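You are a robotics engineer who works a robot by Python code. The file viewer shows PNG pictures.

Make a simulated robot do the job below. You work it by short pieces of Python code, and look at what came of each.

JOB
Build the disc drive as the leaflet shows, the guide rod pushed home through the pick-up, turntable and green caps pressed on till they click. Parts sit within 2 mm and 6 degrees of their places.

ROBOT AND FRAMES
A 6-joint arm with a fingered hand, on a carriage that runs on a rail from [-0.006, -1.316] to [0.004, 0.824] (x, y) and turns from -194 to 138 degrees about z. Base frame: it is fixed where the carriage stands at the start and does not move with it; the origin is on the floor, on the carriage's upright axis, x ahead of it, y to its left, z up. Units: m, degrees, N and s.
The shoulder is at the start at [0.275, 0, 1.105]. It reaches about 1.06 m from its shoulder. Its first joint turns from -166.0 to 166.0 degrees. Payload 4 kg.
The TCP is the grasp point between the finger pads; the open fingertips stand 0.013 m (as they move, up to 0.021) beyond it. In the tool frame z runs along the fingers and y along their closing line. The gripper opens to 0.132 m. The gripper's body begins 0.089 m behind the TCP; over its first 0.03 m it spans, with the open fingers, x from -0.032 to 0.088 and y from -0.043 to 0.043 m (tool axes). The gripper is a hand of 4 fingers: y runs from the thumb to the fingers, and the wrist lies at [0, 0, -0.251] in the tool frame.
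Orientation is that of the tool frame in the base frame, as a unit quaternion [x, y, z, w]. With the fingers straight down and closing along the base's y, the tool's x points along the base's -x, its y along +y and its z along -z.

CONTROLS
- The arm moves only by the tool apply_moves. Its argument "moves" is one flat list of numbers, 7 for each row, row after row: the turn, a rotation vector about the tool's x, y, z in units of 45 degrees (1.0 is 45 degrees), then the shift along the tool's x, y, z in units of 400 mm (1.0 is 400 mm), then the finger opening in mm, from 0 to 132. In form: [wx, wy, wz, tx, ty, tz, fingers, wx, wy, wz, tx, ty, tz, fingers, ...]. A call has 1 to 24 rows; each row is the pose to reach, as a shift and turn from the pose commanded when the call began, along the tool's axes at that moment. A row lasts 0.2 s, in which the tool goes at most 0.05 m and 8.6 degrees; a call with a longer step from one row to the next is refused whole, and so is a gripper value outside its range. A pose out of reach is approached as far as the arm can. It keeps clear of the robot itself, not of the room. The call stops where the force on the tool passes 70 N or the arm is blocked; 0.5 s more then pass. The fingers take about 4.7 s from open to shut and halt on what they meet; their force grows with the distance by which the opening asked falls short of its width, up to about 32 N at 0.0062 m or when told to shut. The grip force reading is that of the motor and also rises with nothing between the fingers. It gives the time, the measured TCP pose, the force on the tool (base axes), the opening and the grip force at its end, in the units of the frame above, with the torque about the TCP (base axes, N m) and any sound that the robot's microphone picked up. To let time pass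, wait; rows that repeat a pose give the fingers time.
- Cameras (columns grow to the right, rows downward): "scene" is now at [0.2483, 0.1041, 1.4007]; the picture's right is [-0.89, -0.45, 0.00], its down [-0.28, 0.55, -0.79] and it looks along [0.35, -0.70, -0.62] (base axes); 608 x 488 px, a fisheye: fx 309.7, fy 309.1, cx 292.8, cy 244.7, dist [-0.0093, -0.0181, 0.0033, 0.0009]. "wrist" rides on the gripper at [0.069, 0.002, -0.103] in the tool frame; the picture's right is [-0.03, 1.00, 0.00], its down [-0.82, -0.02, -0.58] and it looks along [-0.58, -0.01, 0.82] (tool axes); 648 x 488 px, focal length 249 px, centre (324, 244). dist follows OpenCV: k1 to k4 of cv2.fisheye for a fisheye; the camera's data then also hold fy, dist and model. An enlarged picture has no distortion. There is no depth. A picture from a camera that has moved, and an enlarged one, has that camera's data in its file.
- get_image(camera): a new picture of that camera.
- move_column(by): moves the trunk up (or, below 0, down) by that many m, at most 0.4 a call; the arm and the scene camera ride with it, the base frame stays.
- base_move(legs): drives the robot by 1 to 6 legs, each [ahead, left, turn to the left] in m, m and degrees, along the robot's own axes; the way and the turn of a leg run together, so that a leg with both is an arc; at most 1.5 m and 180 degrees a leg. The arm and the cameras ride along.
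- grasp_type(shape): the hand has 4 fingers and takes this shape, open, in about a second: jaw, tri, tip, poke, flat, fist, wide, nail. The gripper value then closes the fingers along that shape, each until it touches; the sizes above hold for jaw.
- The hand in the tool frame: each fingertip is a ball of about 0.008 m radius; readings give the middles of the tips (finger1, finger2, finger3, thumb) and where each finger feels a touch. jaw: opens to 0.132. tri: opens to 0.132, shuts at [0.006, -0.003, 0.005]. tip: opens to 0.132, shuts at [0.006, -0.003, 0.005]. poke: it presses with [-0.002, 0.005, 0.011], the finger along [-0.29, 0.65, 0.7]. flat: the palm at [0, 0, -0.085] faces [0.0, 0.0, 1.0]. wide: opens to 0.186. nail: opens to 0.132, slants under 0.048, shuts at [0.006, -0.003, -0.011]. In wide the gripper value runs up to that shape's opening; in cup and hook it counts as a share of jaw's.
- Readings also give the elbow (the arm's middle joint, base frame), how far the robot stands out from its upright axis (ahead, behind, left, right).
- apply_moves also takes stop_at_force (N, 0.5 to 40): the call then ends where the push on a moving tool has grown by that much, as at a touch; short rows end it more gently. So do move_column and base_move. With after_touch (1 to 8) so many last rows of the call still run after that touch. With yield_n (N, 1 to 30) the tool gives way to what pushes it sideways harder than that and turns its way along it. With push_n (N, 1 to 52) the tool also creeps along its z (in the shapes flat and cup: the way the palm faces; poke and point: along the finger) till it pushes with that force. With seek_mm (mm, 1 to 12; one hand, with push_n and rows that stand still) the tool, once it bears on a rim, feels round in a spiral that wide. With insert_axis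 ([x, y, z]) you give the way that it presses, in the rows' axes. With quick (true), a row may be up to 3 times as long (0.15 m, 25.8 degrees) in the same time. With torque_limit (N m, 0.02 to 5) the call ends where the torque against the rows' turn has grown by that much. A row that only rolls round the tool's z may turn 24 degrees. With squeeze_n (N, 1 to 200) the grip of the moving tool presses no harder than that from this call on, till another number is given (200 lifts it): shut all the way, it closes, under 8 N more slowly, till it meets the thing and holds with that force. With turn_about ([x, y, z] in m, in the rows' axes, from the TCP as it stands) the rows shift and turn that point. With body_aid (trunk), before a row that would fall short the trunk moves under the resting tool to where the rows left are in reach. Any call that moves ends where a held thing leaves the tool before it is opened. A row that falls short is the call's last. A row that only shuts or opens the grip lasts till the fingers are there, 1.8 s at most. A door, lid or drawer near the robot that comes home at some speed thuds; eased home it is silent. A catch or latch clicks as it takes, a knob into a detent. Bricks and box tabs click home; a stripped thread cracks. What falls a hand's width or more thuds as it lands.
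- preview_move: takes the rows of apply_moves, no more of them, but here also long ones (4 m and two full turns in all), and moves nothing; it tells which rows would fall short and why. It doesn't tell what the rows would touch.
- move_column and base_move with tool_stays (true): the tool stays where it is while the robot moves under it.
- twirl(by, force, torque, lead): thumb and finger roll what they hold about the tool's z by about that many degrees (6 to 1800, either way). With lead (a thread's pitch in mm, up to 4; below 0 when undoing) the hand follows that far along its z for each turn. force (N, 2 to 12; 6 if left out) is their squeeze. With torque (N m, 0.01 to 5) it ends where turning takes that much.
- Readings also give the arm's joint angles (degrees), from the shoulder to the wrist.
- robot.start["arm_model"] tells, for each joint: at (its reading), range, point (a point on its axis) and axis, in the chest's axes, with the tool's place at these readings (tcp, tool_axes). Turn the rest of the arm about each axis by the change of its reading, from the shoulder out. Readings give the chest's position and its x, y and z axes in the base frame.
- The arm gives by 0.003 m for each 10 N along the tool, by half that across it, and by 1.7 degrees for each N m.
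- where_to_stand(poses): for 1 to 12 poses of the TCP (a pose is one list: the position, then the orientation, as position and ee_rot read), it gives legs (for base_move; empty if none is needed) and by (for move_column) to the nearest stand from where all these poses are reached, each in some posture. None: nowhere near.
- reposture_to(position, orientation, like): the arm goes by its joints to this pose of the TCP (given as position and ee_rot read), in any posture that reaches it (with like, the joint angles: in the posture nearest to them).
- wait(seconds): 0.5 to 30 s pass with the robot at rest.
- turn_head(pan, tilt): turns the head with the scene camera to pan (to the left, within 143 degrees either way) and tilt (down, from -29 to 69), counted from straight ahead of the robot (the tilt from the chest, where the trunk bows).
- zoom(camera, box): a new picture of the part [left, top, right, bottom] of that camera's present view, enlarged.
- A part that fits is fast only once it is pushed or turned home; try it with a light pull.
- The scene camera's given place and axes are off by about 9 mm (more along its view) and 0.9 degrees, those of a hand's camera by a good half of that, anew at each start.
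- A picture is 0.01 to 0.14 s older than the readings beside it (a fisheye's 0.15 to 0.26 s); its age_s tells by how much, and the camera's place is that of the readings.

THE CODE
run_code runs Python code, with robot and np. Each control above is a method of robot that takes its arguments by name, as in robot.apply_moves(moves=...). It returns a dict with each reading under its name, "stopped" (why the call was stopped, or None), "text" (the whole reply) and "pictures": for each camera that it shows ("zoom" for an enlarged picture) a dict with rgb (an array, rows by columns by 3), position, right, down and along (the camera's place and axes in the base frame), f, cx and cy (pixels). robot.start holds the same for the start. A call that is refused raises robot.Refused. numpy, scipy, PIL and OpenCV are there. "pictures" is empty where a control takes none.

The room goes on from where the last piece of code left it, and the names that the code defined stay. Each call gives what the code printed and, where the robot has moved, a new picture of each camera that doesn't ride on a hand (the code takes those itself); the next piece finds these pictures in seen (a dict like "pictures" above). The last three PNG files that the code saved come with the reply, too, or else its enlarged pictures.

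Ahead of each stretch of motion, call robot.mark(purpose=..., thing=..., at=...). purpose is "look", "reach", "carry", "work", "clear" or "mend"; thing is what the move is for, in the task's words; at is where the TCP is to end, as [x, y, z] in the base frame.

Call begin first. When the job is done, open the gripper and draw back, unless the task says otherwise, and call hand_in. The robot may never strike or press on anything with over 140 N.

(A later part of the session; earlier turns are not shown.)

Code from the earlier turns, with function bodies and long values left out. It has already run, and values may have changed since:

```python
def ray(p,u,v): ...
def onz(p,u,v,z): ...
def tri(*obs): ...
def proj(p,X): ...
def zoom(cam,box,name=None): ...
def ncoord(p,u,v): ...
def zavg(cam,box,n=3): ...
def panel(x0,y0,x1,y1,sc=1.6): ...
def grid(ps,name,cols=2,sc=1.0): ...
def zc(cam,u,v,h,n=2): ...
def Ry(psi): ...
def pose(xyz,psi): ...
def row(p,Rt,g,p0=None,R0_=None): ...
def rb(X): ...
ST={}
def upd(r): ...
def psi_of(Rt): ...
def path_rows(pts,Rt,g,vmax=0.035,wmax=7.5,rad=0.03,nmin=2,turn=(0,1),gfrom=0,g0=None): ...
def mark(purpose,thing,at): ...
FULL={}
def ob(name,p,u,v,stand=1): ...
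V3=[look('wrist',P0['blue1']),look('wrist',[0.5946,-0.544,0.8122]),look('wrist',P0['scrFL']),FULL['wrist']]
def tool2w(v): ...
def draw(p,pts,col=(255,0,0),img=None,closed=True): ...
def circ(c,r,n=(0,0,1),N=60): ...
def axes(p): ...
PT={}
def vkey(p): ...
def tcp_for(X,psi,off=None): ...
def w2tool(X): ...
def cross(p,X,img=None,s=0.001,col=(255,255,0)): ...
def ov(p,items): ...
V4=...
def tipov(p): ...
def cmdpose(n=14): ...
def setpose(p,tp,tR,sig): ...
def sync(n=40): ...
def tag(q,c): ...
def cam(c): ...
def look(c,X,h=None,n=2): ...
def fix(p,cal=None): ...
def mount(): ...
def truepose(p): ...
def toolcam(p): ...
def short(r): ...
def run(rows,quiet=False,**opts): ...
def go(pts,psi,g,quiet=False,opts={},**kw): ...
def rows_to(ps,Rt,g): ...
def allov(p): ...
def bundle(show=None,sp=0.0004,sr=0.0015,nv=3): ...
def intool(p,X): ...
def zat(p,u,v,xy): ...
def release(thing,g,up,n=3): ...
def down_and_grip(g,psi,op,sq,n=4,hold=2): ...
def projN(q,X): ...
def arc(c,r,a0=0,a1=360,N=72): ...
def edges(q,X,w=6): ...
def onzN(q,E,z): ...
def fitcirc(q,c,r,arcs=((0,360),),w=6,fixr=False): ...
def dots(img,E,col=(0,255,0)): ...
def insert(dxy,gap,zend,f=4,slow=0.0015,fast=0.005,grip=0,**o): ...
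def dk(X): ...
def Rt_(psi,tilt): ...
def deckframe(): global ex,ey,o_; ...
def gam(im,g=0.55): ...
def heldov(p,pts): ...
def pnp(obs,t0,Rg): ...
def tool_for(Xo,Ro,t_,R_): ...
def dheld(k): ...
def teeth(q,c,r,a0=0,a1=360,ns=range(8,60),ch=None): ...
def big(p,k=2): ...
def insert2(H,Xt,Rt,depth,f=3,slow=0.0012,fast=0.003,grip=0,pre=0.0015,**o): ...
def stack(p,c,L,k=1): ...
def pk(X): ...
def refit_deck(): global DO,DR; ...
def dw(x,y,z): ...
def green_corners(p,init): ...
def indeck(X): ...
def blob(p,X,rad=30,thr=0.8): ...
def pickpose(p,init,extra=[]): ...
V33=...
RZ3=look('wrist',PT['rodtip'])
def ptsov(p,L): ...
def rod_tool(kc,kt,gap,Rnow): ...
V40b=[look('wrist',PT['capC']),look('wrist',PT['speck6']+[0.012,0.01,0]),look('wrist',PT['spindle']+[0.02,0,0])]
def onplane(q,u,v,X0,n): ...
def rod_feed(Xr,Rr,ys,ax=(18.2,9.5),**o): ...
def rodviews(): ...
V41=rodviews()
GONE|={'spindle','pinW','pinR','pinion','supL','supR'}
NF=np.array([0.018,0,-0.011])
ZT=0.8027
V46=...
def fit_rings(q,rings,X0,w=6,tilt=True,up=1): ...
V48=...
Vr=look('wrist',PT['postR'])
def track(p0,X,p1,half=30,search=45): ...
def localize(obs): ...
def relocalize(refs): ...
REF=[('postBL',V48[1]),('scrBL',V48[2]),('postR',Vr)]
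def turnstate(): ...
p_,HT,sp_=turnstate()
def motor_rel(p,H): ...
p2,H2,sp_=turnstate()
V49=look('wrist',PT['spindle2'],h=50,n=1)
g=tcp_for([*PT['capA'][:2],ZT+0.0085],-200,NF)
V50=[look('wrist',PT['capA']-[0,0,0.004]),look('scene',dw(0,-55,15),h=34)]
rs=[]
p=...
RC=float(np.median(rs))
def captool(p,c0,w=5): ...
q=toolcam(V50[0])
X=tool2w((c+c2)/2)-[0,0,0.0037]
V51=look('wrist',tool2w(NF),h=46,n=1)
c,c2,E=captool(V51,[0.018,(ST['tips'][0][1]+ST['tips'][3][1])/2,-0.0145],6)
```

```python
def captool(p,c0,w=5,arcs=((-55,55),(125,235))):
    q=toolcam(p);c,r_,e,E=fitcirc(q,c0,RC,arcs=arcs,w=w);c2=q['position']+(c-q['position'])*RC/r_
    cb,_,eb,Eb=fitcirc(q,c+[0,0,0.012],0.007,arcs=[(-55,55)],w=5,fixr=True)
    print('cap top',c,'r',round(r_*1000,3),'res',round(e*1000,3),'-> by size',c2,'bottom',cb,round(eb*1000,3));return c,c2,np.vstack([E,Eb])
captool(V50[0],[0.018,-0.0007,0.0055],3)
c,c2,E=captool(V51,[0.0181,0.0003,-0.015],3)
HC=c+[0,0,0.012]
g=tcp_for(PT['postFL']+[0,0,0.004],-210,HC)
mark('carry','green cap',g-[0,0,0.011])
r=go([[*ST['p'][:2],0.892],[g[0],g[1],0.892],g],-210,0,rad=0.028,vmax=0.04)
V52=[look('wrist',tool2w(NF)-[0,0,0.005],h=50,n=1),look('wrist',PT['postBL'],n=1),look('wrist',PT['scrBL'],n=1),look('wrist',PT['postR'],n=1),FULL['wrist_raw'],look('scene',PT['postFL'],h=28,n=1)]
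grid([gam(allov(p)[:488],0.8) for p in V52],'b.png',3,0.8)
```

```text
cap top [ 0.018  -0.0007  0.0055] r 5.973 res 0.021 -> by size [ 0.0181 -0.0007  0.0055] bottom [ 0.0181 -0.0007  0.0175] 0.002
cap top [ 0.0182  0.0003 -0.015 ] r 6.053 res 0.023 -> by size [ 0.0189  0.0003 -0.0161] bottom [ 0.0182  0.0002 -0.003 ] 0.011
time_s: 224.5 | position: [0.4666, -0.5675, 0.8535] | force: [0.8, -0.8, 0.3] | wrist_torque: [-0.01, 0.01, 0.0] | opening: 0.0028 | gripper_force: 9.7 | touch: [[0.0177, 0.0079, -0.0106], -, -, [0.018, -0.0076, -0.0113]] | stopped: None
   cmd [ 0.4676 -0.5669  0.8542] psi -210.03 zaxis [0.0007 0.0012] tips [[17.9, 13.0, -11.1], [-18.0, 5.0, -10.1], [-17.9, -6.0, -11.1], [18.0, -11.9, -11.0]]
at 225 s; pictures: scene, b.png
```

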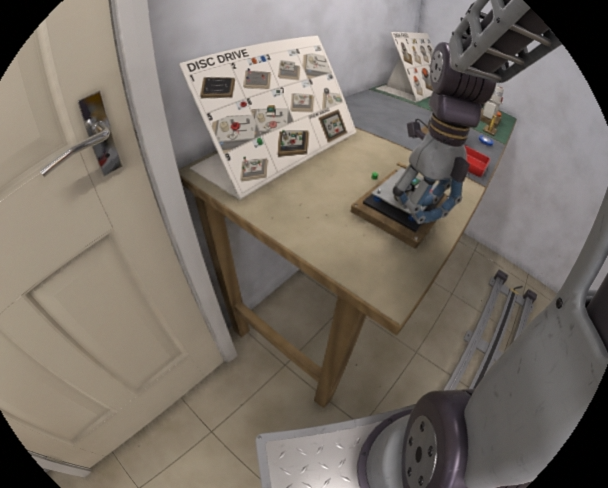

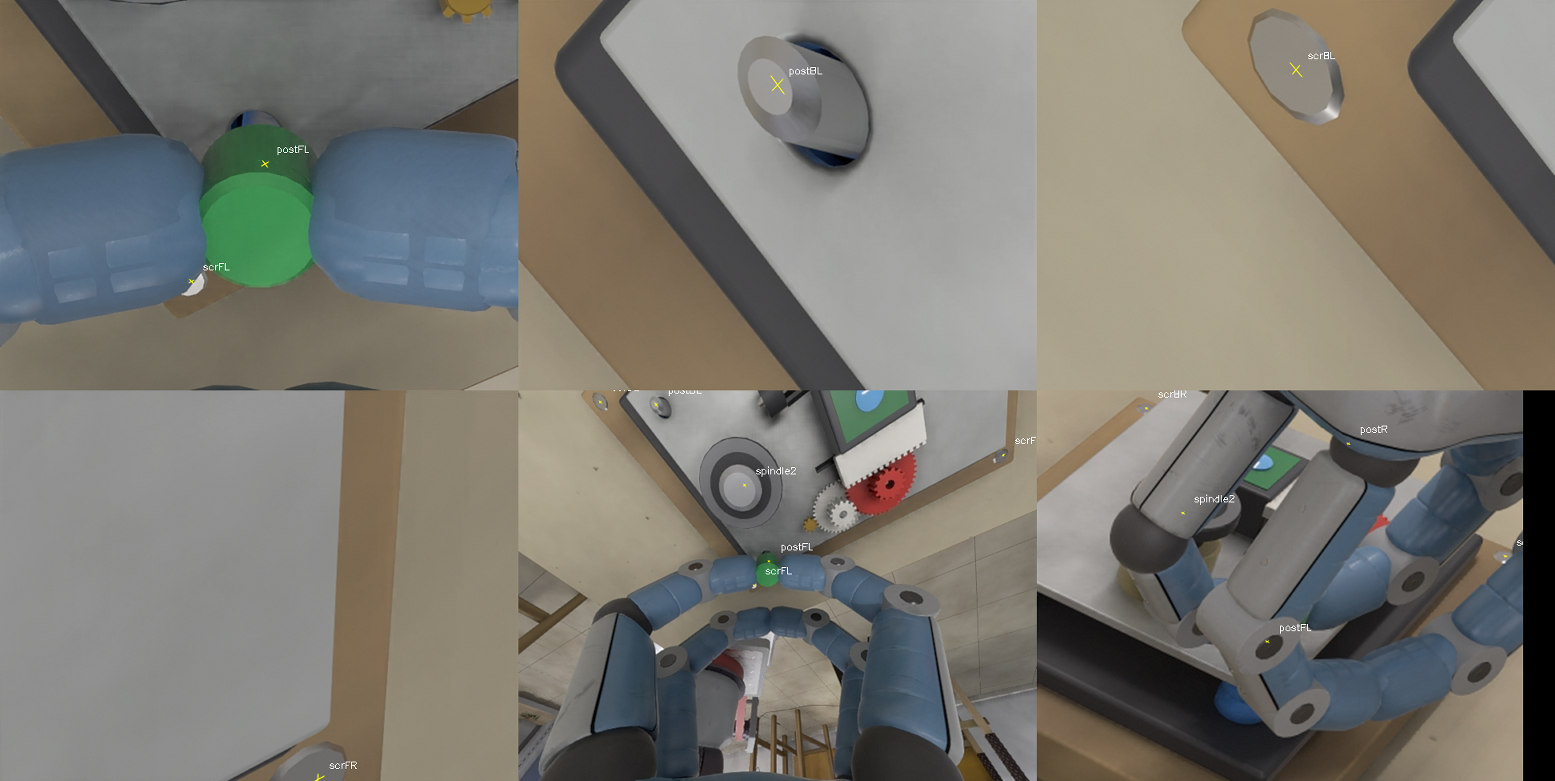

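```python
REFP={'postBL':V48[1],'scrBL':V48[2],'postR':Vr,'scrFR':V46[1],'speck1':V4[0],'speck2':V4[0],'scrBR':V33[2],'scrFL':V3[2]}
def reloc(ks): return relocalize([(k,REFP[k]) for k in ks])
LM=['postBL','scrBL','scrFR','speck1','speck2']
def capstate(post,c0):
    p=look('wrist',tool2w(NF)-[0,0,0.005],h=50,n=1);c,c2,E=captool(p,c0,5);X=intool(p,PT[post]);print('post',X);return p,c,c2,X,E
reloc(LM);p_,c,c2,X,E=capstate('postFL',HC-[0,0,0.012])
HC=(0.6*c+0.4*c2)+[0,0,0.012];d=X-HC;print('offset',d*1000)
grid([dots(gam(p_['rgb'],0.7),E)],'c.png',1)
def press_cap(d,psi,over=0.0025):
    p=tool2w([d[0],d[1],0]);tot=d[2]+0.007+over
    ds=np.linspace(0.001,tot,int(np.ceil(tot/0.0011)))
    return run(rows_to([p-[0,0,k] for k in ds],psi,0),stop_at_force=7,squeeze_n=20)
if np.linalg.norm(d[:2])<0.002:
    r=press_cap(d,-210)
    reloc(['scrFR','speck1','speck2']);p2,c,c2,X,E2=capstate('postFL',HC-[0,0,0.0125])
    grid([dots(gam(p_['rgb'],0.7),E),dots(gam(p2['rgb'],0.7),E2)],'c.png',2)
```

```text
loc res [ 0.4 -0.3  1.   2.6  0.2 -0.7 -1.3  0.3 -1.3 -1.2] true-cmd [-0.35 -0.77  0.28]
cap top [ 0.018   0.0004 -0.015 ] r 6.193 res 0.037 -> by size [ 0.02    0.0006 -0.018 ] bottom [ 0.0182  0.0001 -0.003 ] 0.023
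post [ 0.0181 -0.0004  0.0012]
offset [-0.7578 -0.8274  5.4165]
time_s: 227.9 | position: [0.467, -0.5666, 0.8433] | force: [0.2, -0.2, 1.4] | wrist_torque: [-0.04, -0.09, 0.02] | opening: 0.0022 | gripper_force: 19.7 | touch: [[0.0197, 0.0074, -0.0076], -, -, [0.0179, -0.006, -0.0087]] | stopped in row 14: the force on the tool changed by as much as was asked; the commanded pose now lies on the row's line, as far along as the tool got | stopped: stopped in row 14: the force on the tool changed by as much as was asked; the commanded pose now lies on the row's line, as far along as the tool got
   cmd [ 0.4673 -0.5658  0.8429] psi -210.05 zaxis [ 0.0001 -0.0011] tips [[18.0, 13.0, -10.9], [-18.0, 5.1, -11.0], [-18.1, -4.9, -10.9], [18.0, -10.9, -10.9]]
loc res [-0.1 -0.4  0.3  1.3 -0.1 -0.4] true-cmd [ 0.19 -0.41  0.92]
cap top [ 0.0189  0.0005 -0.0167] r 6.058 res 0.036 -> by size [ 0.0196  0.0006 -0.0179] bottom [ 0.0189  0.0003 -0.0047] 0.038
post [ 0.0186  0.001  -0.0095]
at 228 s; pictures: scene, c.png
```

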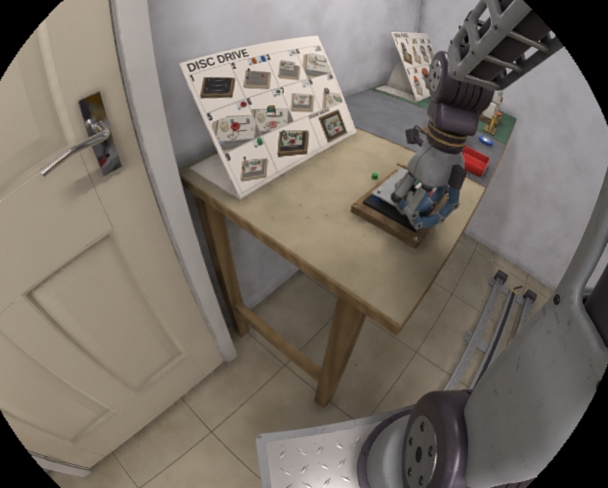

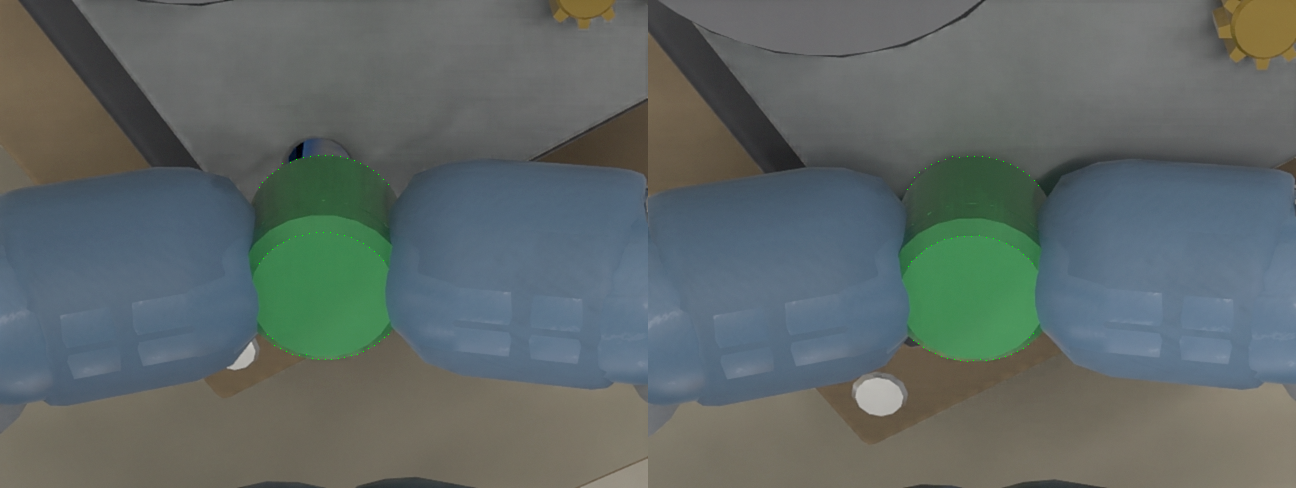

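```python
p=ST['p'].copy();mark('work','green cap',p-[0,0,0.002])
r=run(rows_to([p-[0,0,d/1000] for d in(1.5,3,4.2,5.2,6.2,7.2,8)],-210,0),stop_at_force=16,squeeze_n=28)
reloc(['scrFR','speck1','speck2']);p2,c,c2,X,E2=capstate('postFL',c)
grid([dots(gam(p2['rgb'],0.7),E2),gam(look('scene',PT['postFL'],h=28,n=1)['rgb'][60:548],0.7)],'a.png',2)
```

```text
time_s: 229.6 | position: [0.4679, -0.5671, 0.8403] | force: [0.8, -0.7, 16.1] | wrist_torque: [-0.15, -0.24, -0.02] | opening: 0.0029 | gripper_force: 27.8 | touch: [[0.0203, 0.0073, -0.0074], -, -, [0.0171, -0.0061, -0.0081]] | heard: snap | stopped: None
   cmd [ 0.4673 -0.5659  0.835 ] psi -210.08 zaxis [0.0003 0.0001] tips [[18.0, 13.0, -11.8], [-18.0, 5.1, -10.9], [-18.0, -5.0, -10.9], [18.0, -11.0, -11.9]]
lost speck2 0.17528685927391052
loc res [ 0.1  0.5 -0.3 -0.6] true-cmd [-0.1   2.12  4.4 ]
cap top [ 0.0184  0.0005 -0.0167] r 6.143 res 0.029 -> by size [ 0.0199  0.0007 -0.019 ] bottom [ 0.0185  0.0004 -0.0047] 0.002
post [ 0.0201  0.0028 -0.0139]
at 230 s; pictures: scene, a.png
```

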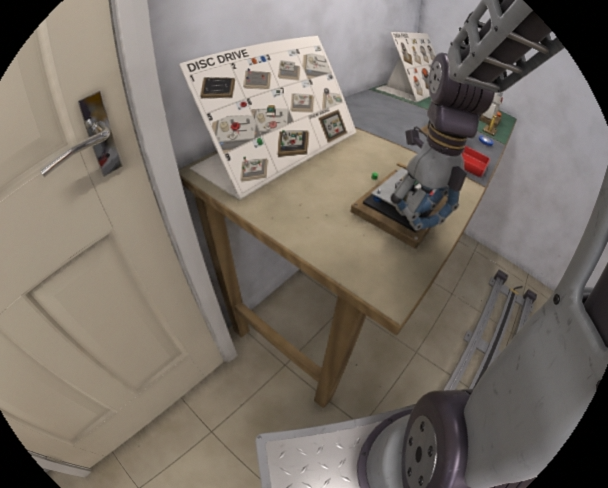

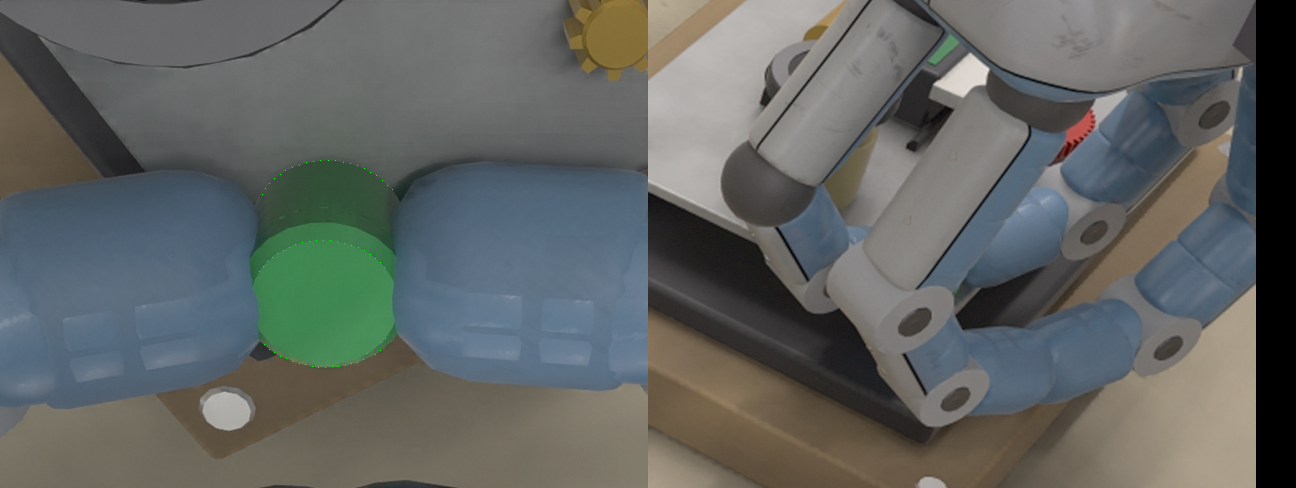

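```python
p=ST['p'].copy();mark('work','green cap',[*p[:2],0.8432])
r=run(rows_to([[p[0],p[1],z] for z in(0.838,0.841,0.8432)],-210,0))
reloc(['scrFR','speck1','scrFL']);p2,c,c2,X,E2=capstate('postFL',c)
grid([dots(gam(p2['rgb'],0.7),E2)],'b.png',1)
```

```text
time_s: 230.4 | position: [0.4687, -0.5662, 0.8426] | force: [3.0, -2.7, -2.1] | wrist_torque: [0.02, 0.11, 0.01] | opening: 0.0018 | gripper_force: 28.0 | touch: [[0.0193, 0.0068, -0.0076], -, -, [0.0176, -0.0063, -0.0088]] | stopped: None
   cmd [ 0.4672 -0.5659  0.8431] psi -209.90 zaxis [-0.0004 -0.    ] tips [[18.0, 13.0, -11.1], [-17.9, 4.9, -11.1], [-17.9, -5.1, -11.0], [18.0, -11.0, -11.0]]
loc res [-0.   0.3 -1.3  1.   1.8 -1.9] true-cmd [ 0.08 -1.02 -0.38]
cap top [ 0.0189  0.0004 -0.0167] r 6.05 res 0.031 -> by size [ 0.0196  0.0005 -0.0178] bottom [ 0.0189  0.0004 -0.0047] 0.022
post [ 0.0184  0.0003 -0.0106]
at 230 s; pictures: scene, b.png
```

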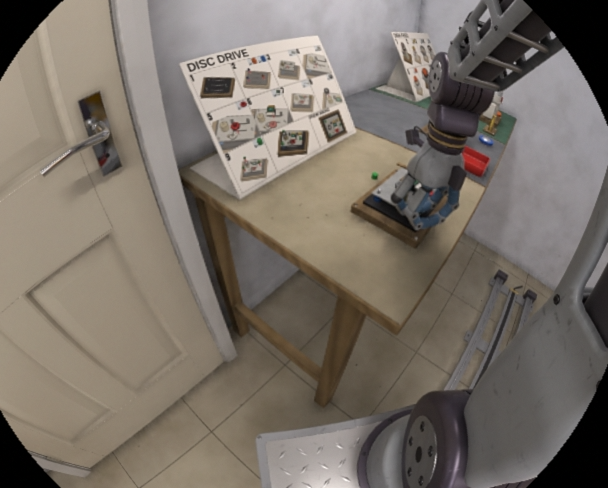

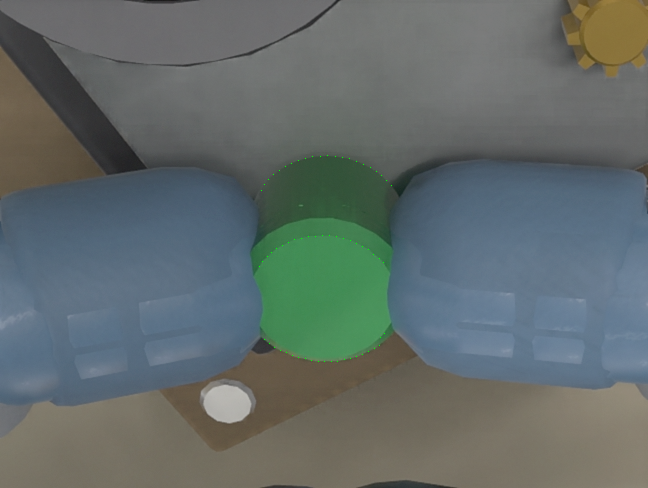

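```python
release('green cap',21,0.036,n=4)
V53=[look('wrist',PT['postFL'],n=1)]
g=tcp_for([*PT['capC'][:2],ZT+0.0085],-129,NF)
mark('reach','second green cap',g)
r=go([[g[0],g[1],0.88],g+[0,0,0.02]],-129,21,rad=0.045,turn=(0,0.92),wmax=8.2)
V53+=[look('wrist',PT['capC']-[0,0,0.004]),look('scene',dw(-10,-45,10),h=34)]
c,c2,E=captool(V53[1],w2tool(PT['capC']),8,arcs=((0,360),))
grid([V53[0],dots(gam(allov(V53[1]),0.8),E),V53[2]['rgb'][60:548]],'c.png',3)
```

```text
time_s: 233.3 | position: [0.4669, -0.5654, 0.8803] | force: [-0.7, 0.9, 0.7] | wrist_torque: [0.01, 0.02, 0.01] | opening: 0.0222 | gripper_force: 0.0 | stopped: None
   cmd [ 0.4672 -0.566   0.8791] psi -209.80 zaxis [-0.0012 -0.0006] tips [[18.0, 18.9, -10.9], [-18.1, 19.0, -10.9], [-18.0, -18.1, -11.0], [18.0, -19.1, -11.0]]
time_s: 236.5 | position: [0.4616, -0.8393, 0.819] | force: [-0.1, -0.2, 0.5] | wrist_torque: [0.01, -0.02, -0.01] | opening: 0.0222 | gripper_force: 0.1 | stopped: None
   cmd [ 0.4631 -0.8397  0.82  ] psi -129.09 zaxis [-0.0003  0.0018] tips [[18.0, 19.0, -10.9], [-17.9, 19.0, -10.9], [-18.0, -18.0, -11.0], [18.0, -19.0, -11.0]]
cap top [0.0188 0.0008 0.0054] r 6.191 res 0.071 -> by size [0.0207 0.001  0.0017] bottom [0.0191 0.001  0.0174] 0.001
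at 237 s; pictures: scene, c.png
```

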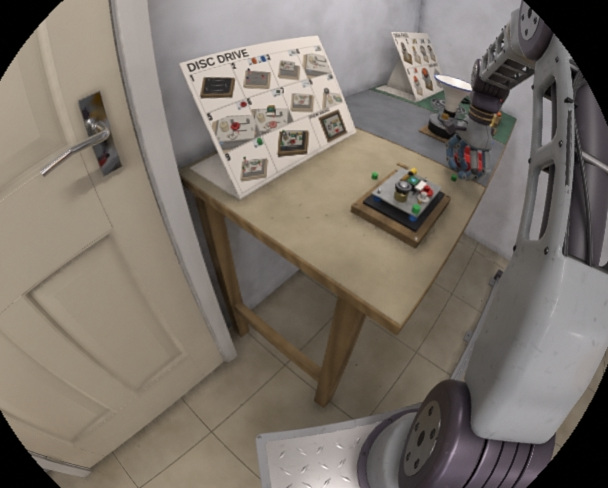

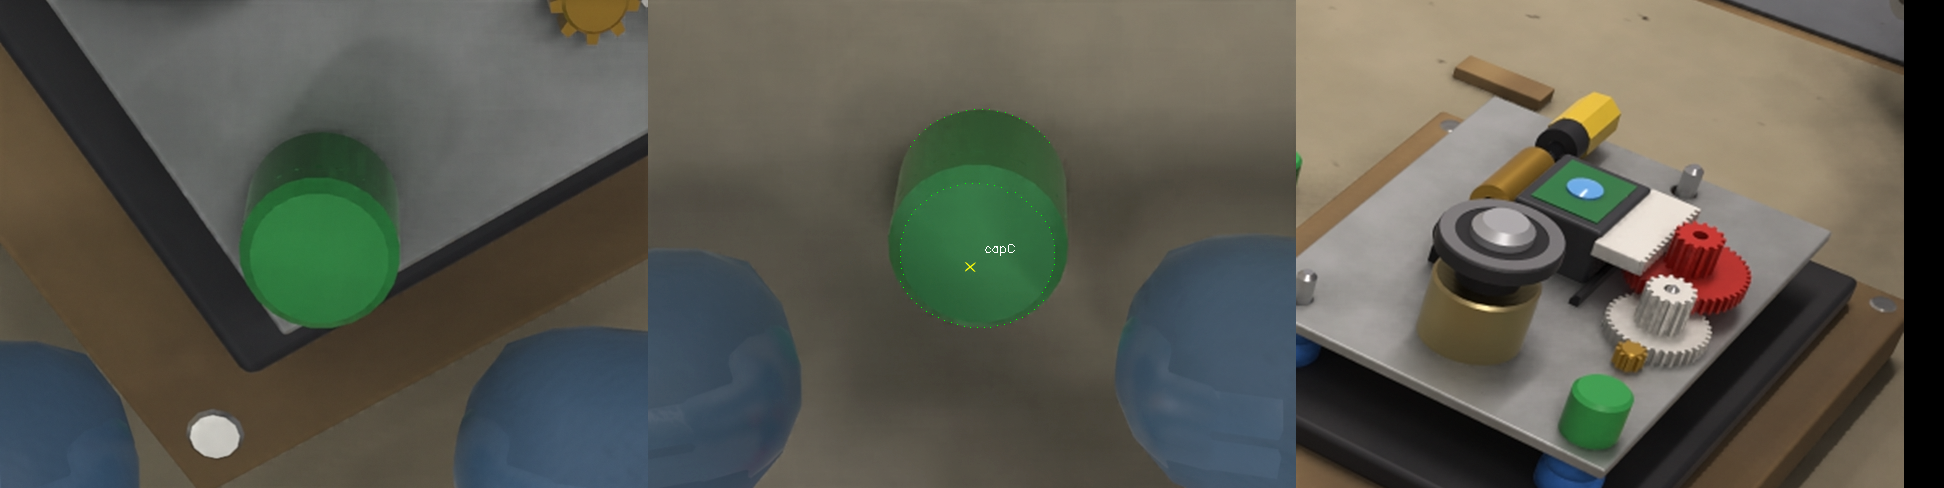

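```python
c,c2,E=captool(V53[1],[0.0191,0.0009,0.0054],3,arcs=((-105,105),))
if abs(c2[2]-c[2])>0.0015: c2=c
X=tool2w((c+c2)/2)-[0,0,0.0035]
r=down_and_grip(tcp_for(X,-129,NF),-129,21,10)
GONE.add('capC')
V54=look('wrist',tool2w(NF),h=46,n=1)
c,c2,E=captool(V54,[0.0182,(ST['tips'][0][1]+ST['tips'][3][1])/2,-0.015],5)
HC=c+[0,0,0.012]
ims=[dots(gam(V54['rgb'],0.7),E)]
if ST['tips'][0][1]-ST['tips'][3][1]>0.022 and abs(c[0]-0.018)<0.002:
    g=tcp_for(PT['postR']+[0,0,0.004],-129,HC)
    mark('carry','second green cap',g-[0,0,0.011])
    r=go([[*ST['p'][:2],0.873],[g[0],g[1],0.873],g],-129,0,rad=0.03,vmax=0.035)
    V55=[look('wrist',tool2w(NF)-[0,0,0.005],h=100,n=1),FULL['wrist_raw'],look('scene',PT['postR'],h=28,n=1)]
    ims+=[gam(allov(p)[:488],0.8) for p in V55]
grid(ims,'a.png',2)
```

```text
cap top [0.0191 0.001  0.0054] r 5.993 res 0.02 -> by size [0.0193 0.001  0.005 ] bottom [0.0191 0.001  0.0174] 0.001
time_s: 239.5 | position: [0.4639, -0.8401, 0.8003] | force: [0.2, 0.2, 0.6] | mean force: [-0.05, 0.04, 0.08] | wrist_torque: [0.0, 0.0, 0.0] | opening: 0.0035 | gripper_force: 10.1 | touch: [[0.0181, 0.0074, -0.0094], -, -, [0.0194, -0.0066, -0.0102]] | stopped: None
   cmd [ 0.4647 -0.8394  0.8001] psi -129.03 zaxis [ 0.0012 -0.0016] tips [[18.0, 11.9, -11.2], [-17.9, 5.0, -11.2], [-18.0, -6.0, -11.2], [18.0, -12.1, -11.3]]
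cap top [ 0.0182  0.0002 -0.015 ] r 6.075 res 0.053 -> by size [ 0.0192  0.0003 -0.0165] bottom [ 0.0181  0.0002 -0.003 ] 0.018
time_s: 241.7 | position: [0.4977, -0.7001, 0.8543] | force: [0.7, -0.9, 0.0] | wrist_torque: [0.01, -0.04, -0.04] | opening: 0.0032 | gripper_force: 9.9 | touch: [[0.0177, 0.0068, -0.0089], -, -, [0.0192, -0.0074, -0.009]] | stopped: None
   cmd [ 0.4979 -0.7013  0.8543] psi -128.93 zaxis [-0.0006  0.0009] tips [[18.0, 11.9, -11.0], [-17.9, 4.8, -10.9], [-17.9, -6.0, -11.0], [18.1, -12.0, -11.0]]
at 242 s; pictures: scene, a.png
```

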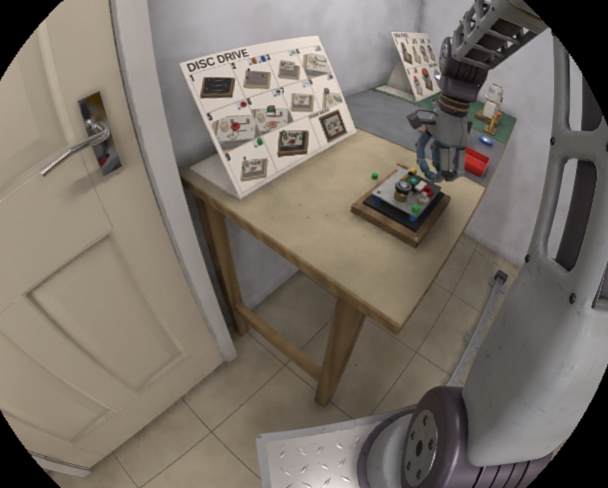

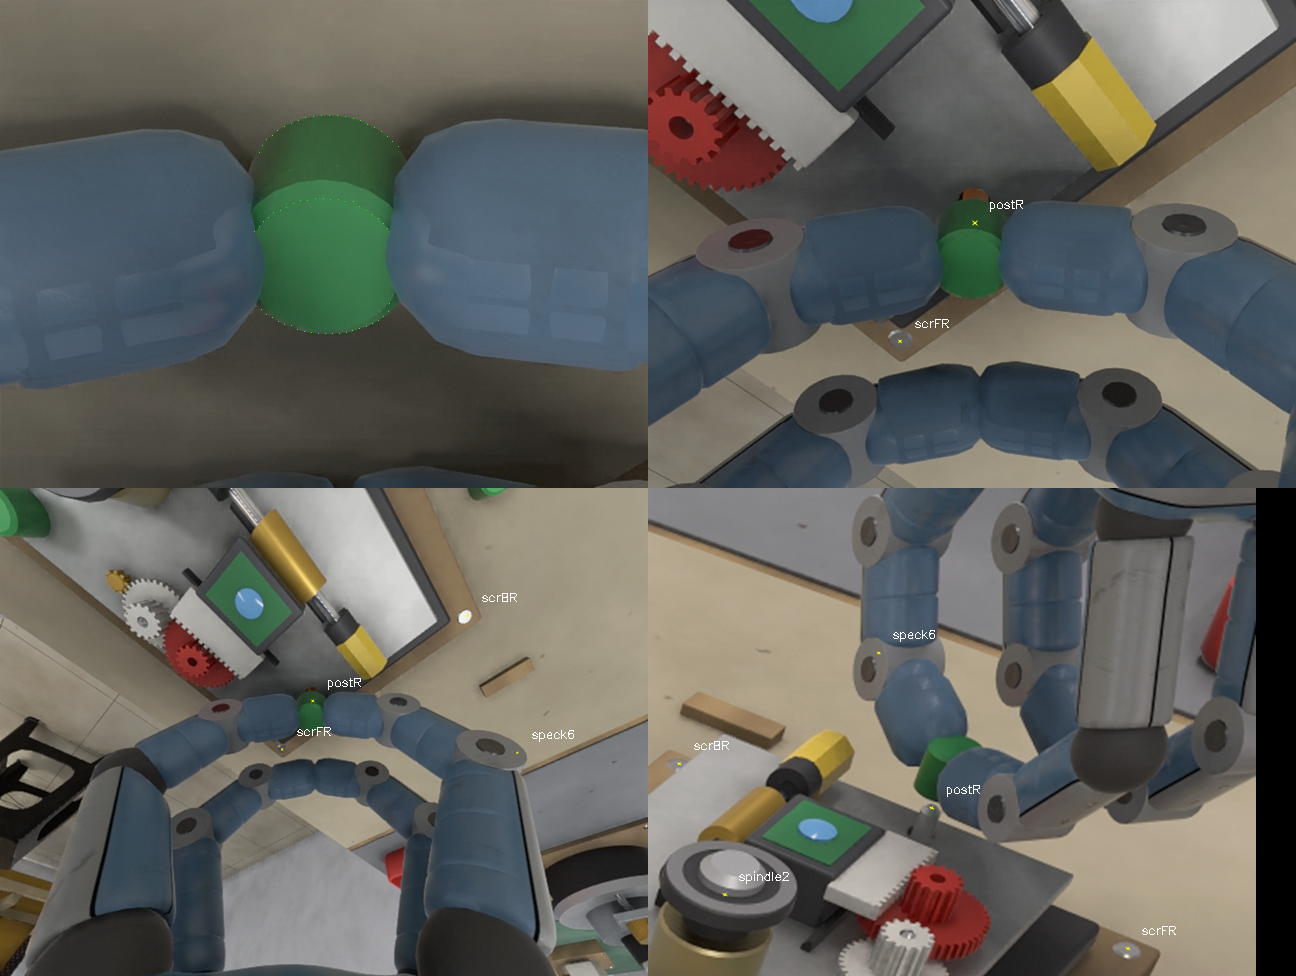

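```python
REFP['blk2']=RZ3;REFP['blk4']=RZ3;REFP['speck7']=RZ3
LM=['scrBR','scrFR','blk2','blk4','speck7']
reloc(LM);p_,c,c2,X,E=capstate('postR',HC-[0,0,0.012])
HC=(0.7*c+0.3*c2)+[0,0,0.012];d=X-HC;print('offset',d*1000)
q=fix(V55[0])
for nm,uv,z in(('knob corner',(458,171),0.0125),('rack corner',(150,168),0.0143),('red disc',(95,190),0.0084)): print(nm,intool(V55[0],onz(q,*uv,0.846+z))-[0.018,0,0])
grid([dots(gam(p_['rgb'],0.7),E)],'b.png',1)
```

```text
loc res [-0.4 -0.5  0.4  1.6 -0.1 -1.3  1.5 -0.5 -1.1  1.1] true-cmd [0.74 0.32 1.47]
cap top [ 0.0183  0.0001 -0.015 ] r 6.058 res 0.065 -> by size [ 0.0191  0.0002 -0.0162] bottom [ 0.0183  0.0001 -0.003 ] 0.022
post [ 0.0176 -0.      0.0027]
offset [-0.9565 -0.1823  6.02  ]
knob corner [ 0.0117  0.0233 -0.0028]
rack corner [ 0.0145 -0.0281 -0.0045]
red disc [ 0.0082 -0.0411  0.0015]
at 242 s; pictures: b.png
```

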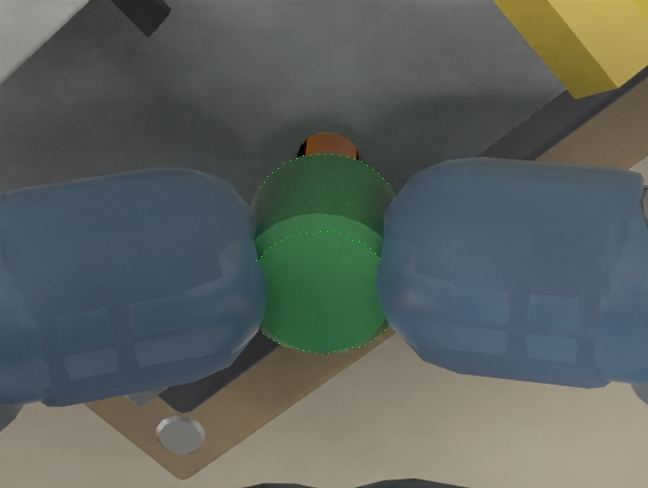

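```python
def cap_on(d,psi,thing):
    p=tool2w([d[0],d[1],0]);zs=np.arange(p[2]-0.0012,0.8436,-0.0013)
    r=run(rows_to([[p[0],p[1],z] for z in list(zs)+[0.8432]],psi,0),stop_at_force=5,squeeze_n=20)
    if ST['p'][2]>0.8452: print('stopped high');return False
    mark('work',thing,[*p[:2],0.841])
    r=run(rows_to([[p[0],p[1],z] for z in(0.8415,0.840,0.8387,0.8375,0.8365,0.8357,0.835)],psi,0),stop_at_force=16,squeeze_n=28)
    if 'snap' not in r['text'] and 'click' not in r['text']: return False
    mark('work',thing,[*p[:2],0.8435])
    r=run(rows_to([[p[0],p[1],z] for z in(max(0.839,ST['p'][2]+0.0005),max(0.8415,ST['p'][2]+0.001),0.8437)],psi,0))
    return True
ok=cap_on([-0.0008,-0.00015],-129,'second green cap');print(ok)
reloc(LM);p2,c,c2,X,E2=capstate('postR',[0.0186,0.0002,-0.016])
grid([dots(gam(p2['rgb'],0.7),E2),gam(look('scene',PT['postR'],h=28,n=1)['rgb'][60:548],0.7)],'c.png',2)
```

```text
time_s: 244.0 | position: [0.4974, -0.7012, 0.8447] | force: [1.9, 2.3, 2.9] | wrist_torque: [0.01, -0.03, 0.0] | opening: 0.0026 | gripper_force: 19.6 | touch: [[0.018, 0.0077, -0.0074], -, -, [0.0187, -0.0055, -0.0099]] | stopped: None
   cmd [ 0.4971 -0.7019  0.8433] psi -129.00 zaxis [-0.0004 -0.0001] tips [[18.1, 12.0, -11.0], [-17.9, 4.9, -11.0], [-17.9, -5.0, -11.0], [19.1, -11.0, -11.0]]
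time_s: 246.2 | position: [0.4986, -0.6999, 0.843] | force: [1.3, 2.0, 4.3] | wrist_torque: [0.03, -0.04, 0.0] | opening: 0.0022 | gripper_force: 28.0 | touch: [[0.0165, 0.0067, -0.0064], -, -, [0.0186, -0.0055, -0.0072]] | heard: snap | stopped in row 7: the force on the tool changed by as much as was asked; the commanded pose now lies on the row's line, as far along as the tool got | stopped: stopped in row 7: the force on the tool changed by as much as was asked; the commanded pose now lies on the row's line, as far along as the tool got
   cmd [ 0.4974 -0.7018  0.842 ] psi -129.06 zaxis [ 0.0014 -0.0004] tips [[18.0, 12.8, -11.0], [-18.0, 3.8, -11.1], [-18.0, -5.1, -11.1], [16.9, -11.0, -11.0]]
time_s: 246.8 | position: [0.4985, -0.6999, 0.8432] | force: [2.8, 3.2, 1.3] | wrist_torque: [-0.03, 0.01, -0.01] | opening: 0.0022 | gripper_force: 28.5 | touch: [[0.016, 0.0072, -0.0056], -, -, [0.0182, -0.006, -0.0072]] | stopped: None
   cmd [ 0.497  -0.7018  0.8438] psi -128.98 zaxis [-0.0001 -0.0009] tips [[18.0, 13.1, -10.9], [-18.0, 4.1, -10.9], [-18.0, -4.9, -10.9], [17.0, -10.8, -10.9]]
True
lost scrFR 0.4013696312904358
loc res [-0.8  0.1  0.1 -0.5  2.3 -1.  -0.8  1.6] true-cmd [0.99 0.86 0.63]
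cap top [ 0.0189  0.0007 -0.016 ] r 5.979 res 0.029 -> by size [ 0.019   0.0007 -0.0161] bottom [ 0.0188  0.0006 -0.004 ] 0.022
post [ 0.0179  0.0004 -0.0086]
at 247 s; pictures: scene, c.png
```

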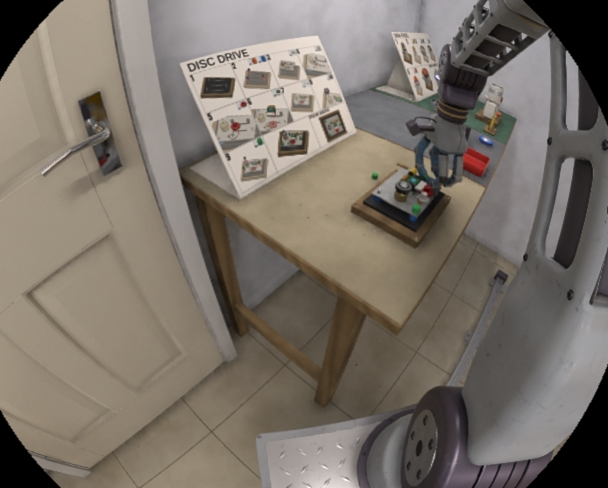

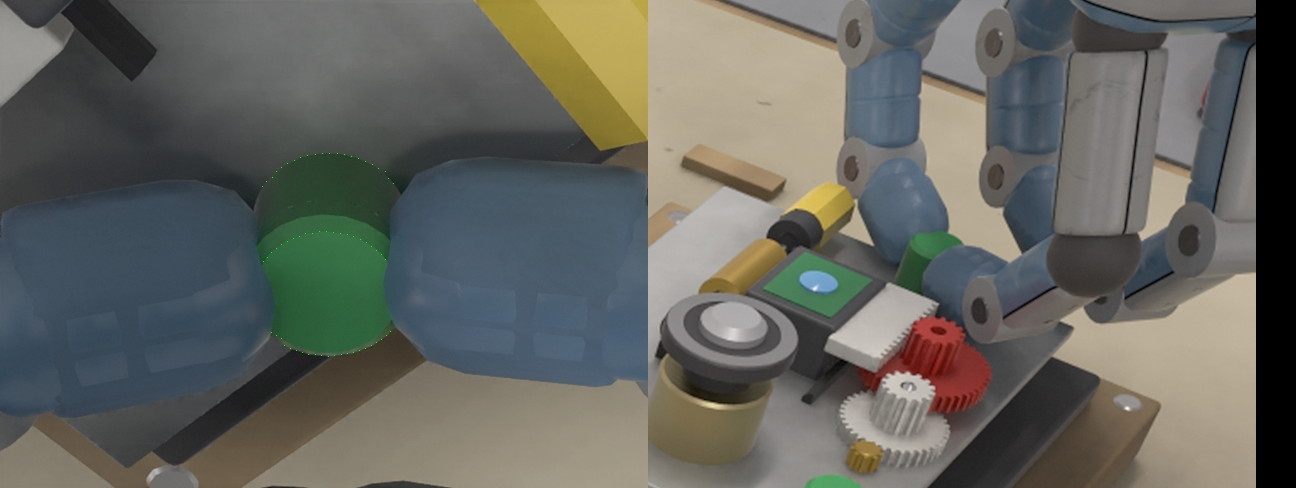

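```python
p=ST['p'].copy();mark('work','second green cap',p+[0,0,0.0025])
r=run(rows_to([p+[0.0004,0.0004,0.0013],p+[0.0006,0.0006,0.0025]],-129,0))
reloc(['scrBR','blk2','blk4','speck7']);p2,c,c2,X,E2=capstate('postR',[0.0186,0.0005,-0.0155])
Z=look('scene',dw(-20,-55,10),h=30,n=2)
q=big(fix(Z),2);img=gam(q['rgb'],0.7)
for k in('postR','postFL'): draw(q,circ([*PT[k][:2],0.858],0.006),(255,0,0),img)
grid([img[250:1000,300:1050]],'a.png',1)
```

```text
time_s: 247.7 | position: [0.498, -0.7017, 0.8441] | force: [2.6, -1.2, -2.1] | wrist_torque: [-0.06, 0.06, -0.03] | opening: 0.0012 | gripper_force: 28.0 | touch: [[0.0181, 0.0078, -0.0064], -, -, [0.019, -0.0055, -0.0083]] | stopped: None
   cmd [ 0.4977 -0.7012  0.8463] psi -129.00 zaxis [-0.0005  0.0016] tips [[17.9, 13.0, -11.0], [-18.1, 4.1, -10.9], [-18.1, -4.9, -10.9], [18.0, -11.0, -10.9]]
loc res [-1.1  0.1  0.8 -0.8  1.6 -0.8 -0.9  1.6] true-cmd [-0.72  0.29 -0.65]
cap top [ 0.0189  0.0002 -0.0155] r 5.911 res 0.122 -> by size [ 0.0184  0.0001 -0.0146] bottom [ 0.0193  0.001  -0.0035] 0.017
post [ 0.0185  0.0012 -0.0074]
at 248 s; pictures: scene, a.png
```

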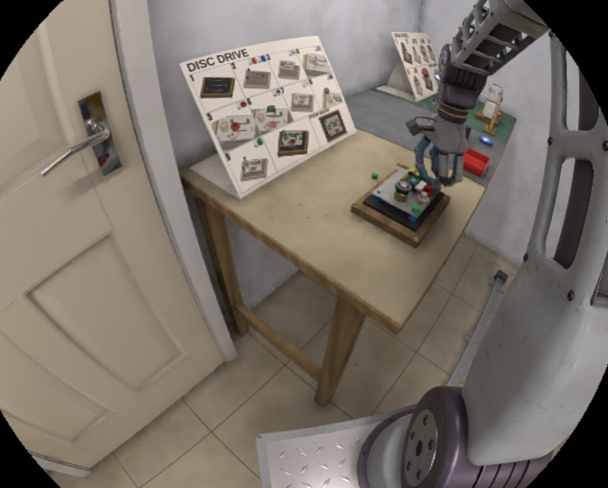

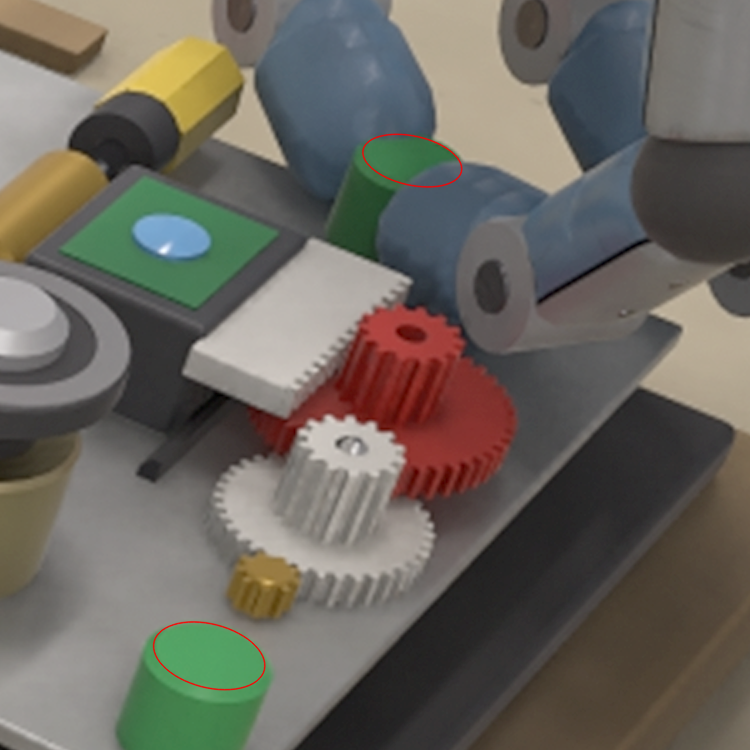

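```python
release('second green cap',19,0.03,n=3)
V56=[look('wrist',dw(-5,-90,10),h=80,n=1)]
g=tcp_for([*PT['capB'][:2],ZT+0.0085],-6,NF)
rows=path_rows([[g[0],g[1],0.877],g+[0,0,0.02]],Ry(-6),21,rad=0.03,turn=(0,0.82),wmax=8.4)
print(len(rows)//7,robot.preview_move(moves=rows)['text'])
mark('reach','third green cap',g)
r=run(rows)
V56+=[look('wrist',PT['capB']-[0,0,0.004]),FULL['wrist_raw']]
grid([V56[0],gam(allov(V56[1]),0.8),V56[2]],'b.png',3)
```

```text
time_s: 250.3 | position: [0.4978, -0.7024, 0.8767] | force: [-0.5, -0.5, 0.2] | wrist_torque: [0.01, -0.03, 0.0] | opening: 0.0198 | gripper_force: 0.0 | stopped: None
   cmd [ 0.4977 -0.7014  0.8764] psi -128.98 zaxis [-0.001   0.0004] tips [[18.1, 17.9, -11.0], [-18.0, 16.9, -10.9], [-17.9, -18.0, -10.9], [18.0, -17.0, -10.9]]
22 every row is in reach
fingertips at the last pose, as now bent (base frame): [[0.622, -0.656, 0.831], [0.658, -0.661, 0.831], [0.654, -0.696, 0.831], [0.619, -0.691, 0.831]]
time_s: 254.9 | position: [0.6381, -0.6753, 0.8202] | force: [-0.9, 0.3, 0.3] | wrist_torque: [0.03, -0.01, -0.01] | opening: 0.0201 | gripper_force: 0.1 | stopped: None
   cmd [ 0.6383 -0.6758  0.8202] psi -6.02 zaxis [0.0005 0.0002] tips [[18.0, 19.0, -11.1], [-18.1, 18.1, -11.0], [-18.1, -19.0, -11.1], [17.9, -17.9, -11.0]]
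at 255 s; pictures: scene, b.png
```

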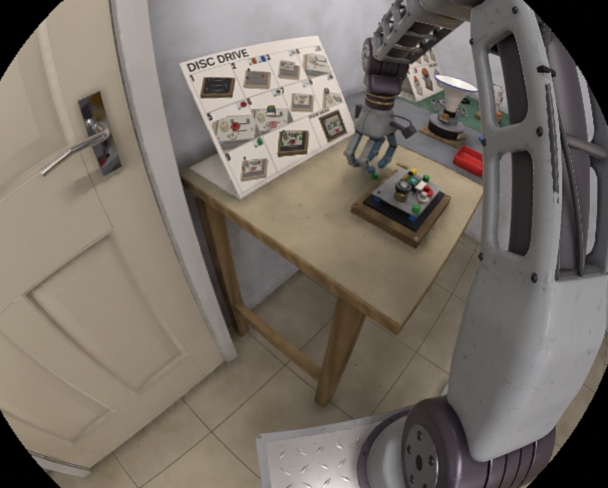

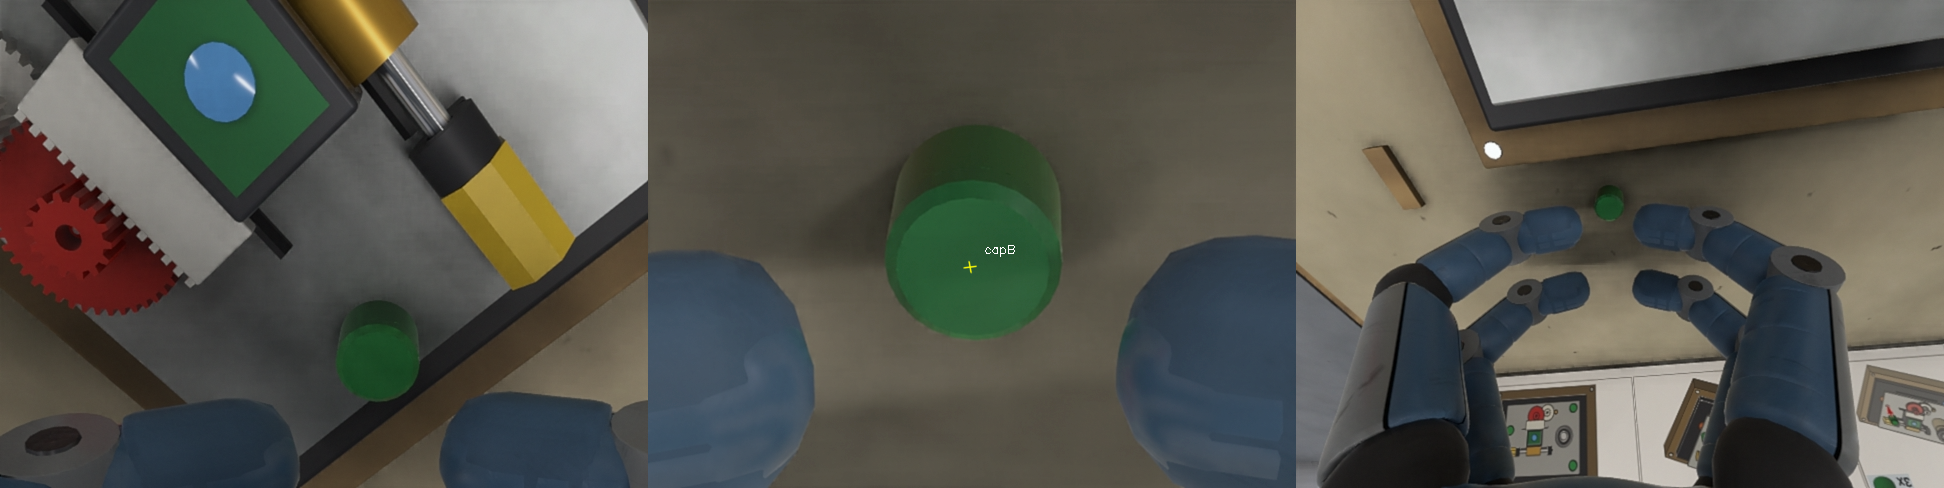

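```python
LF=zavg('wrist',[170,378,316,488],2)
q=toolcam(V56[1]);c,c2,E=captool(V56[1],onz(q,325,267,ST['p'][2]-0.8147),3,arcs=((-105,105),))
if abs(c2[2]-c[2])>0.0015: c2=c
X=tool2w((c+c2)/2)-[0,0,0.0037]
r=down_and_grip(tcp_for(X,-6,NF),-6,21,10)
GONE.add('capB')
V57=look('wrist',tool2w(NF),h=46,n=1)
c,c2,E=captool(V57,[0.0182,(ST['tips'][0][1]+ST['tips'][3][1])/2,-0.015],5)
HC=c+[0,0,0.012]
ims=[dots(gam(V57['rgb'],0.7),E),LF['rgb'][::-1,::-1]]
if ST['tips'][0][1]-ST['tips'][3][1]>0.022 and abs(c[0]-0.018)<0.002:
    g=tcp_for(PT['postBL']+[0,0,0.004],5,HC)
    mark('carry','third green cap',g-[0,0,0.011])
    r=go([[*ST['p'][:2],0.873],[g[0],g[1],0.873],g],5,0,rad=0.03,vmax=0.035,turn=(0.25,0.8))
    V58=[FULL['wrist_raw'] if cam('wrist') else 0,look('scene',PT['postBL'],h=28,n=1)]
    ims+=[gam(allov(p)[:488],0.8) for p in V58]
grid(ims,'c.png',2)
```

```text
cap top [0.0181 0.0002 0.0055] r 5.939 res 0.02 -> by size [0.0179 0.0001 0.0061] bottom [0.0181 0.0002 0.0175] 0.004
time_s: 258.0 | position: [0.6385, -0.6758, 0.7999] | force: [-0.7, 0.9, 0.4] | mean force: [-0.05, -0.19, 0.0] | wrist_torque: [0.0, 0.02, -0.04] | opening: 0.0038 | gripper_force: 9.8 | touch: [[0.0197, 0.0071, -0.0108], -, -, [0.0191, -0.007, -0.011]] | stopped: None
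   cmd [ 0.6384 -0.6755  0.7998] psi -5.97 zaxis [0.0002 0.0005] tips [[18.0, 11.9, -11.0], [-17.9, 4.9, -11.0], [-18.0, -6.1, -10.9], [18.0, -12.0, -11.1]]
cap top [ 0.0175 -0.0001 -0.015 ] r 6.077 res 0.023 -> by size [ 0.0185  0.     -0.0165] bottom [ 0.0176 -0.0002 -0.003 ] 0.011
time_s: 260.0 | position: [0.5768, -0.576, 0.8562] | force: [0.2, 0.0, 0.1] | wrist_torque: [0.02, 0.0, -0.03] | opening: 0.0035 | gripper_force: 9.8 | touch: [[0.0177, 0.0065, -0.0118], -, -, [0.019, -0.0061, -0.0119]] | stopped: None
   cmd [ 0.5782 -0.5752  0.8543] psi 5.10 zaxis [-0.001 -0.   ] tips [[17.9, 12.0, -11.1], [-18.1, 4.9, -11.0], [-18.1, -6.0, -11.0], [17.9, -12.0, -11.1]]
at 260 s; pictures: scene, c.png
```

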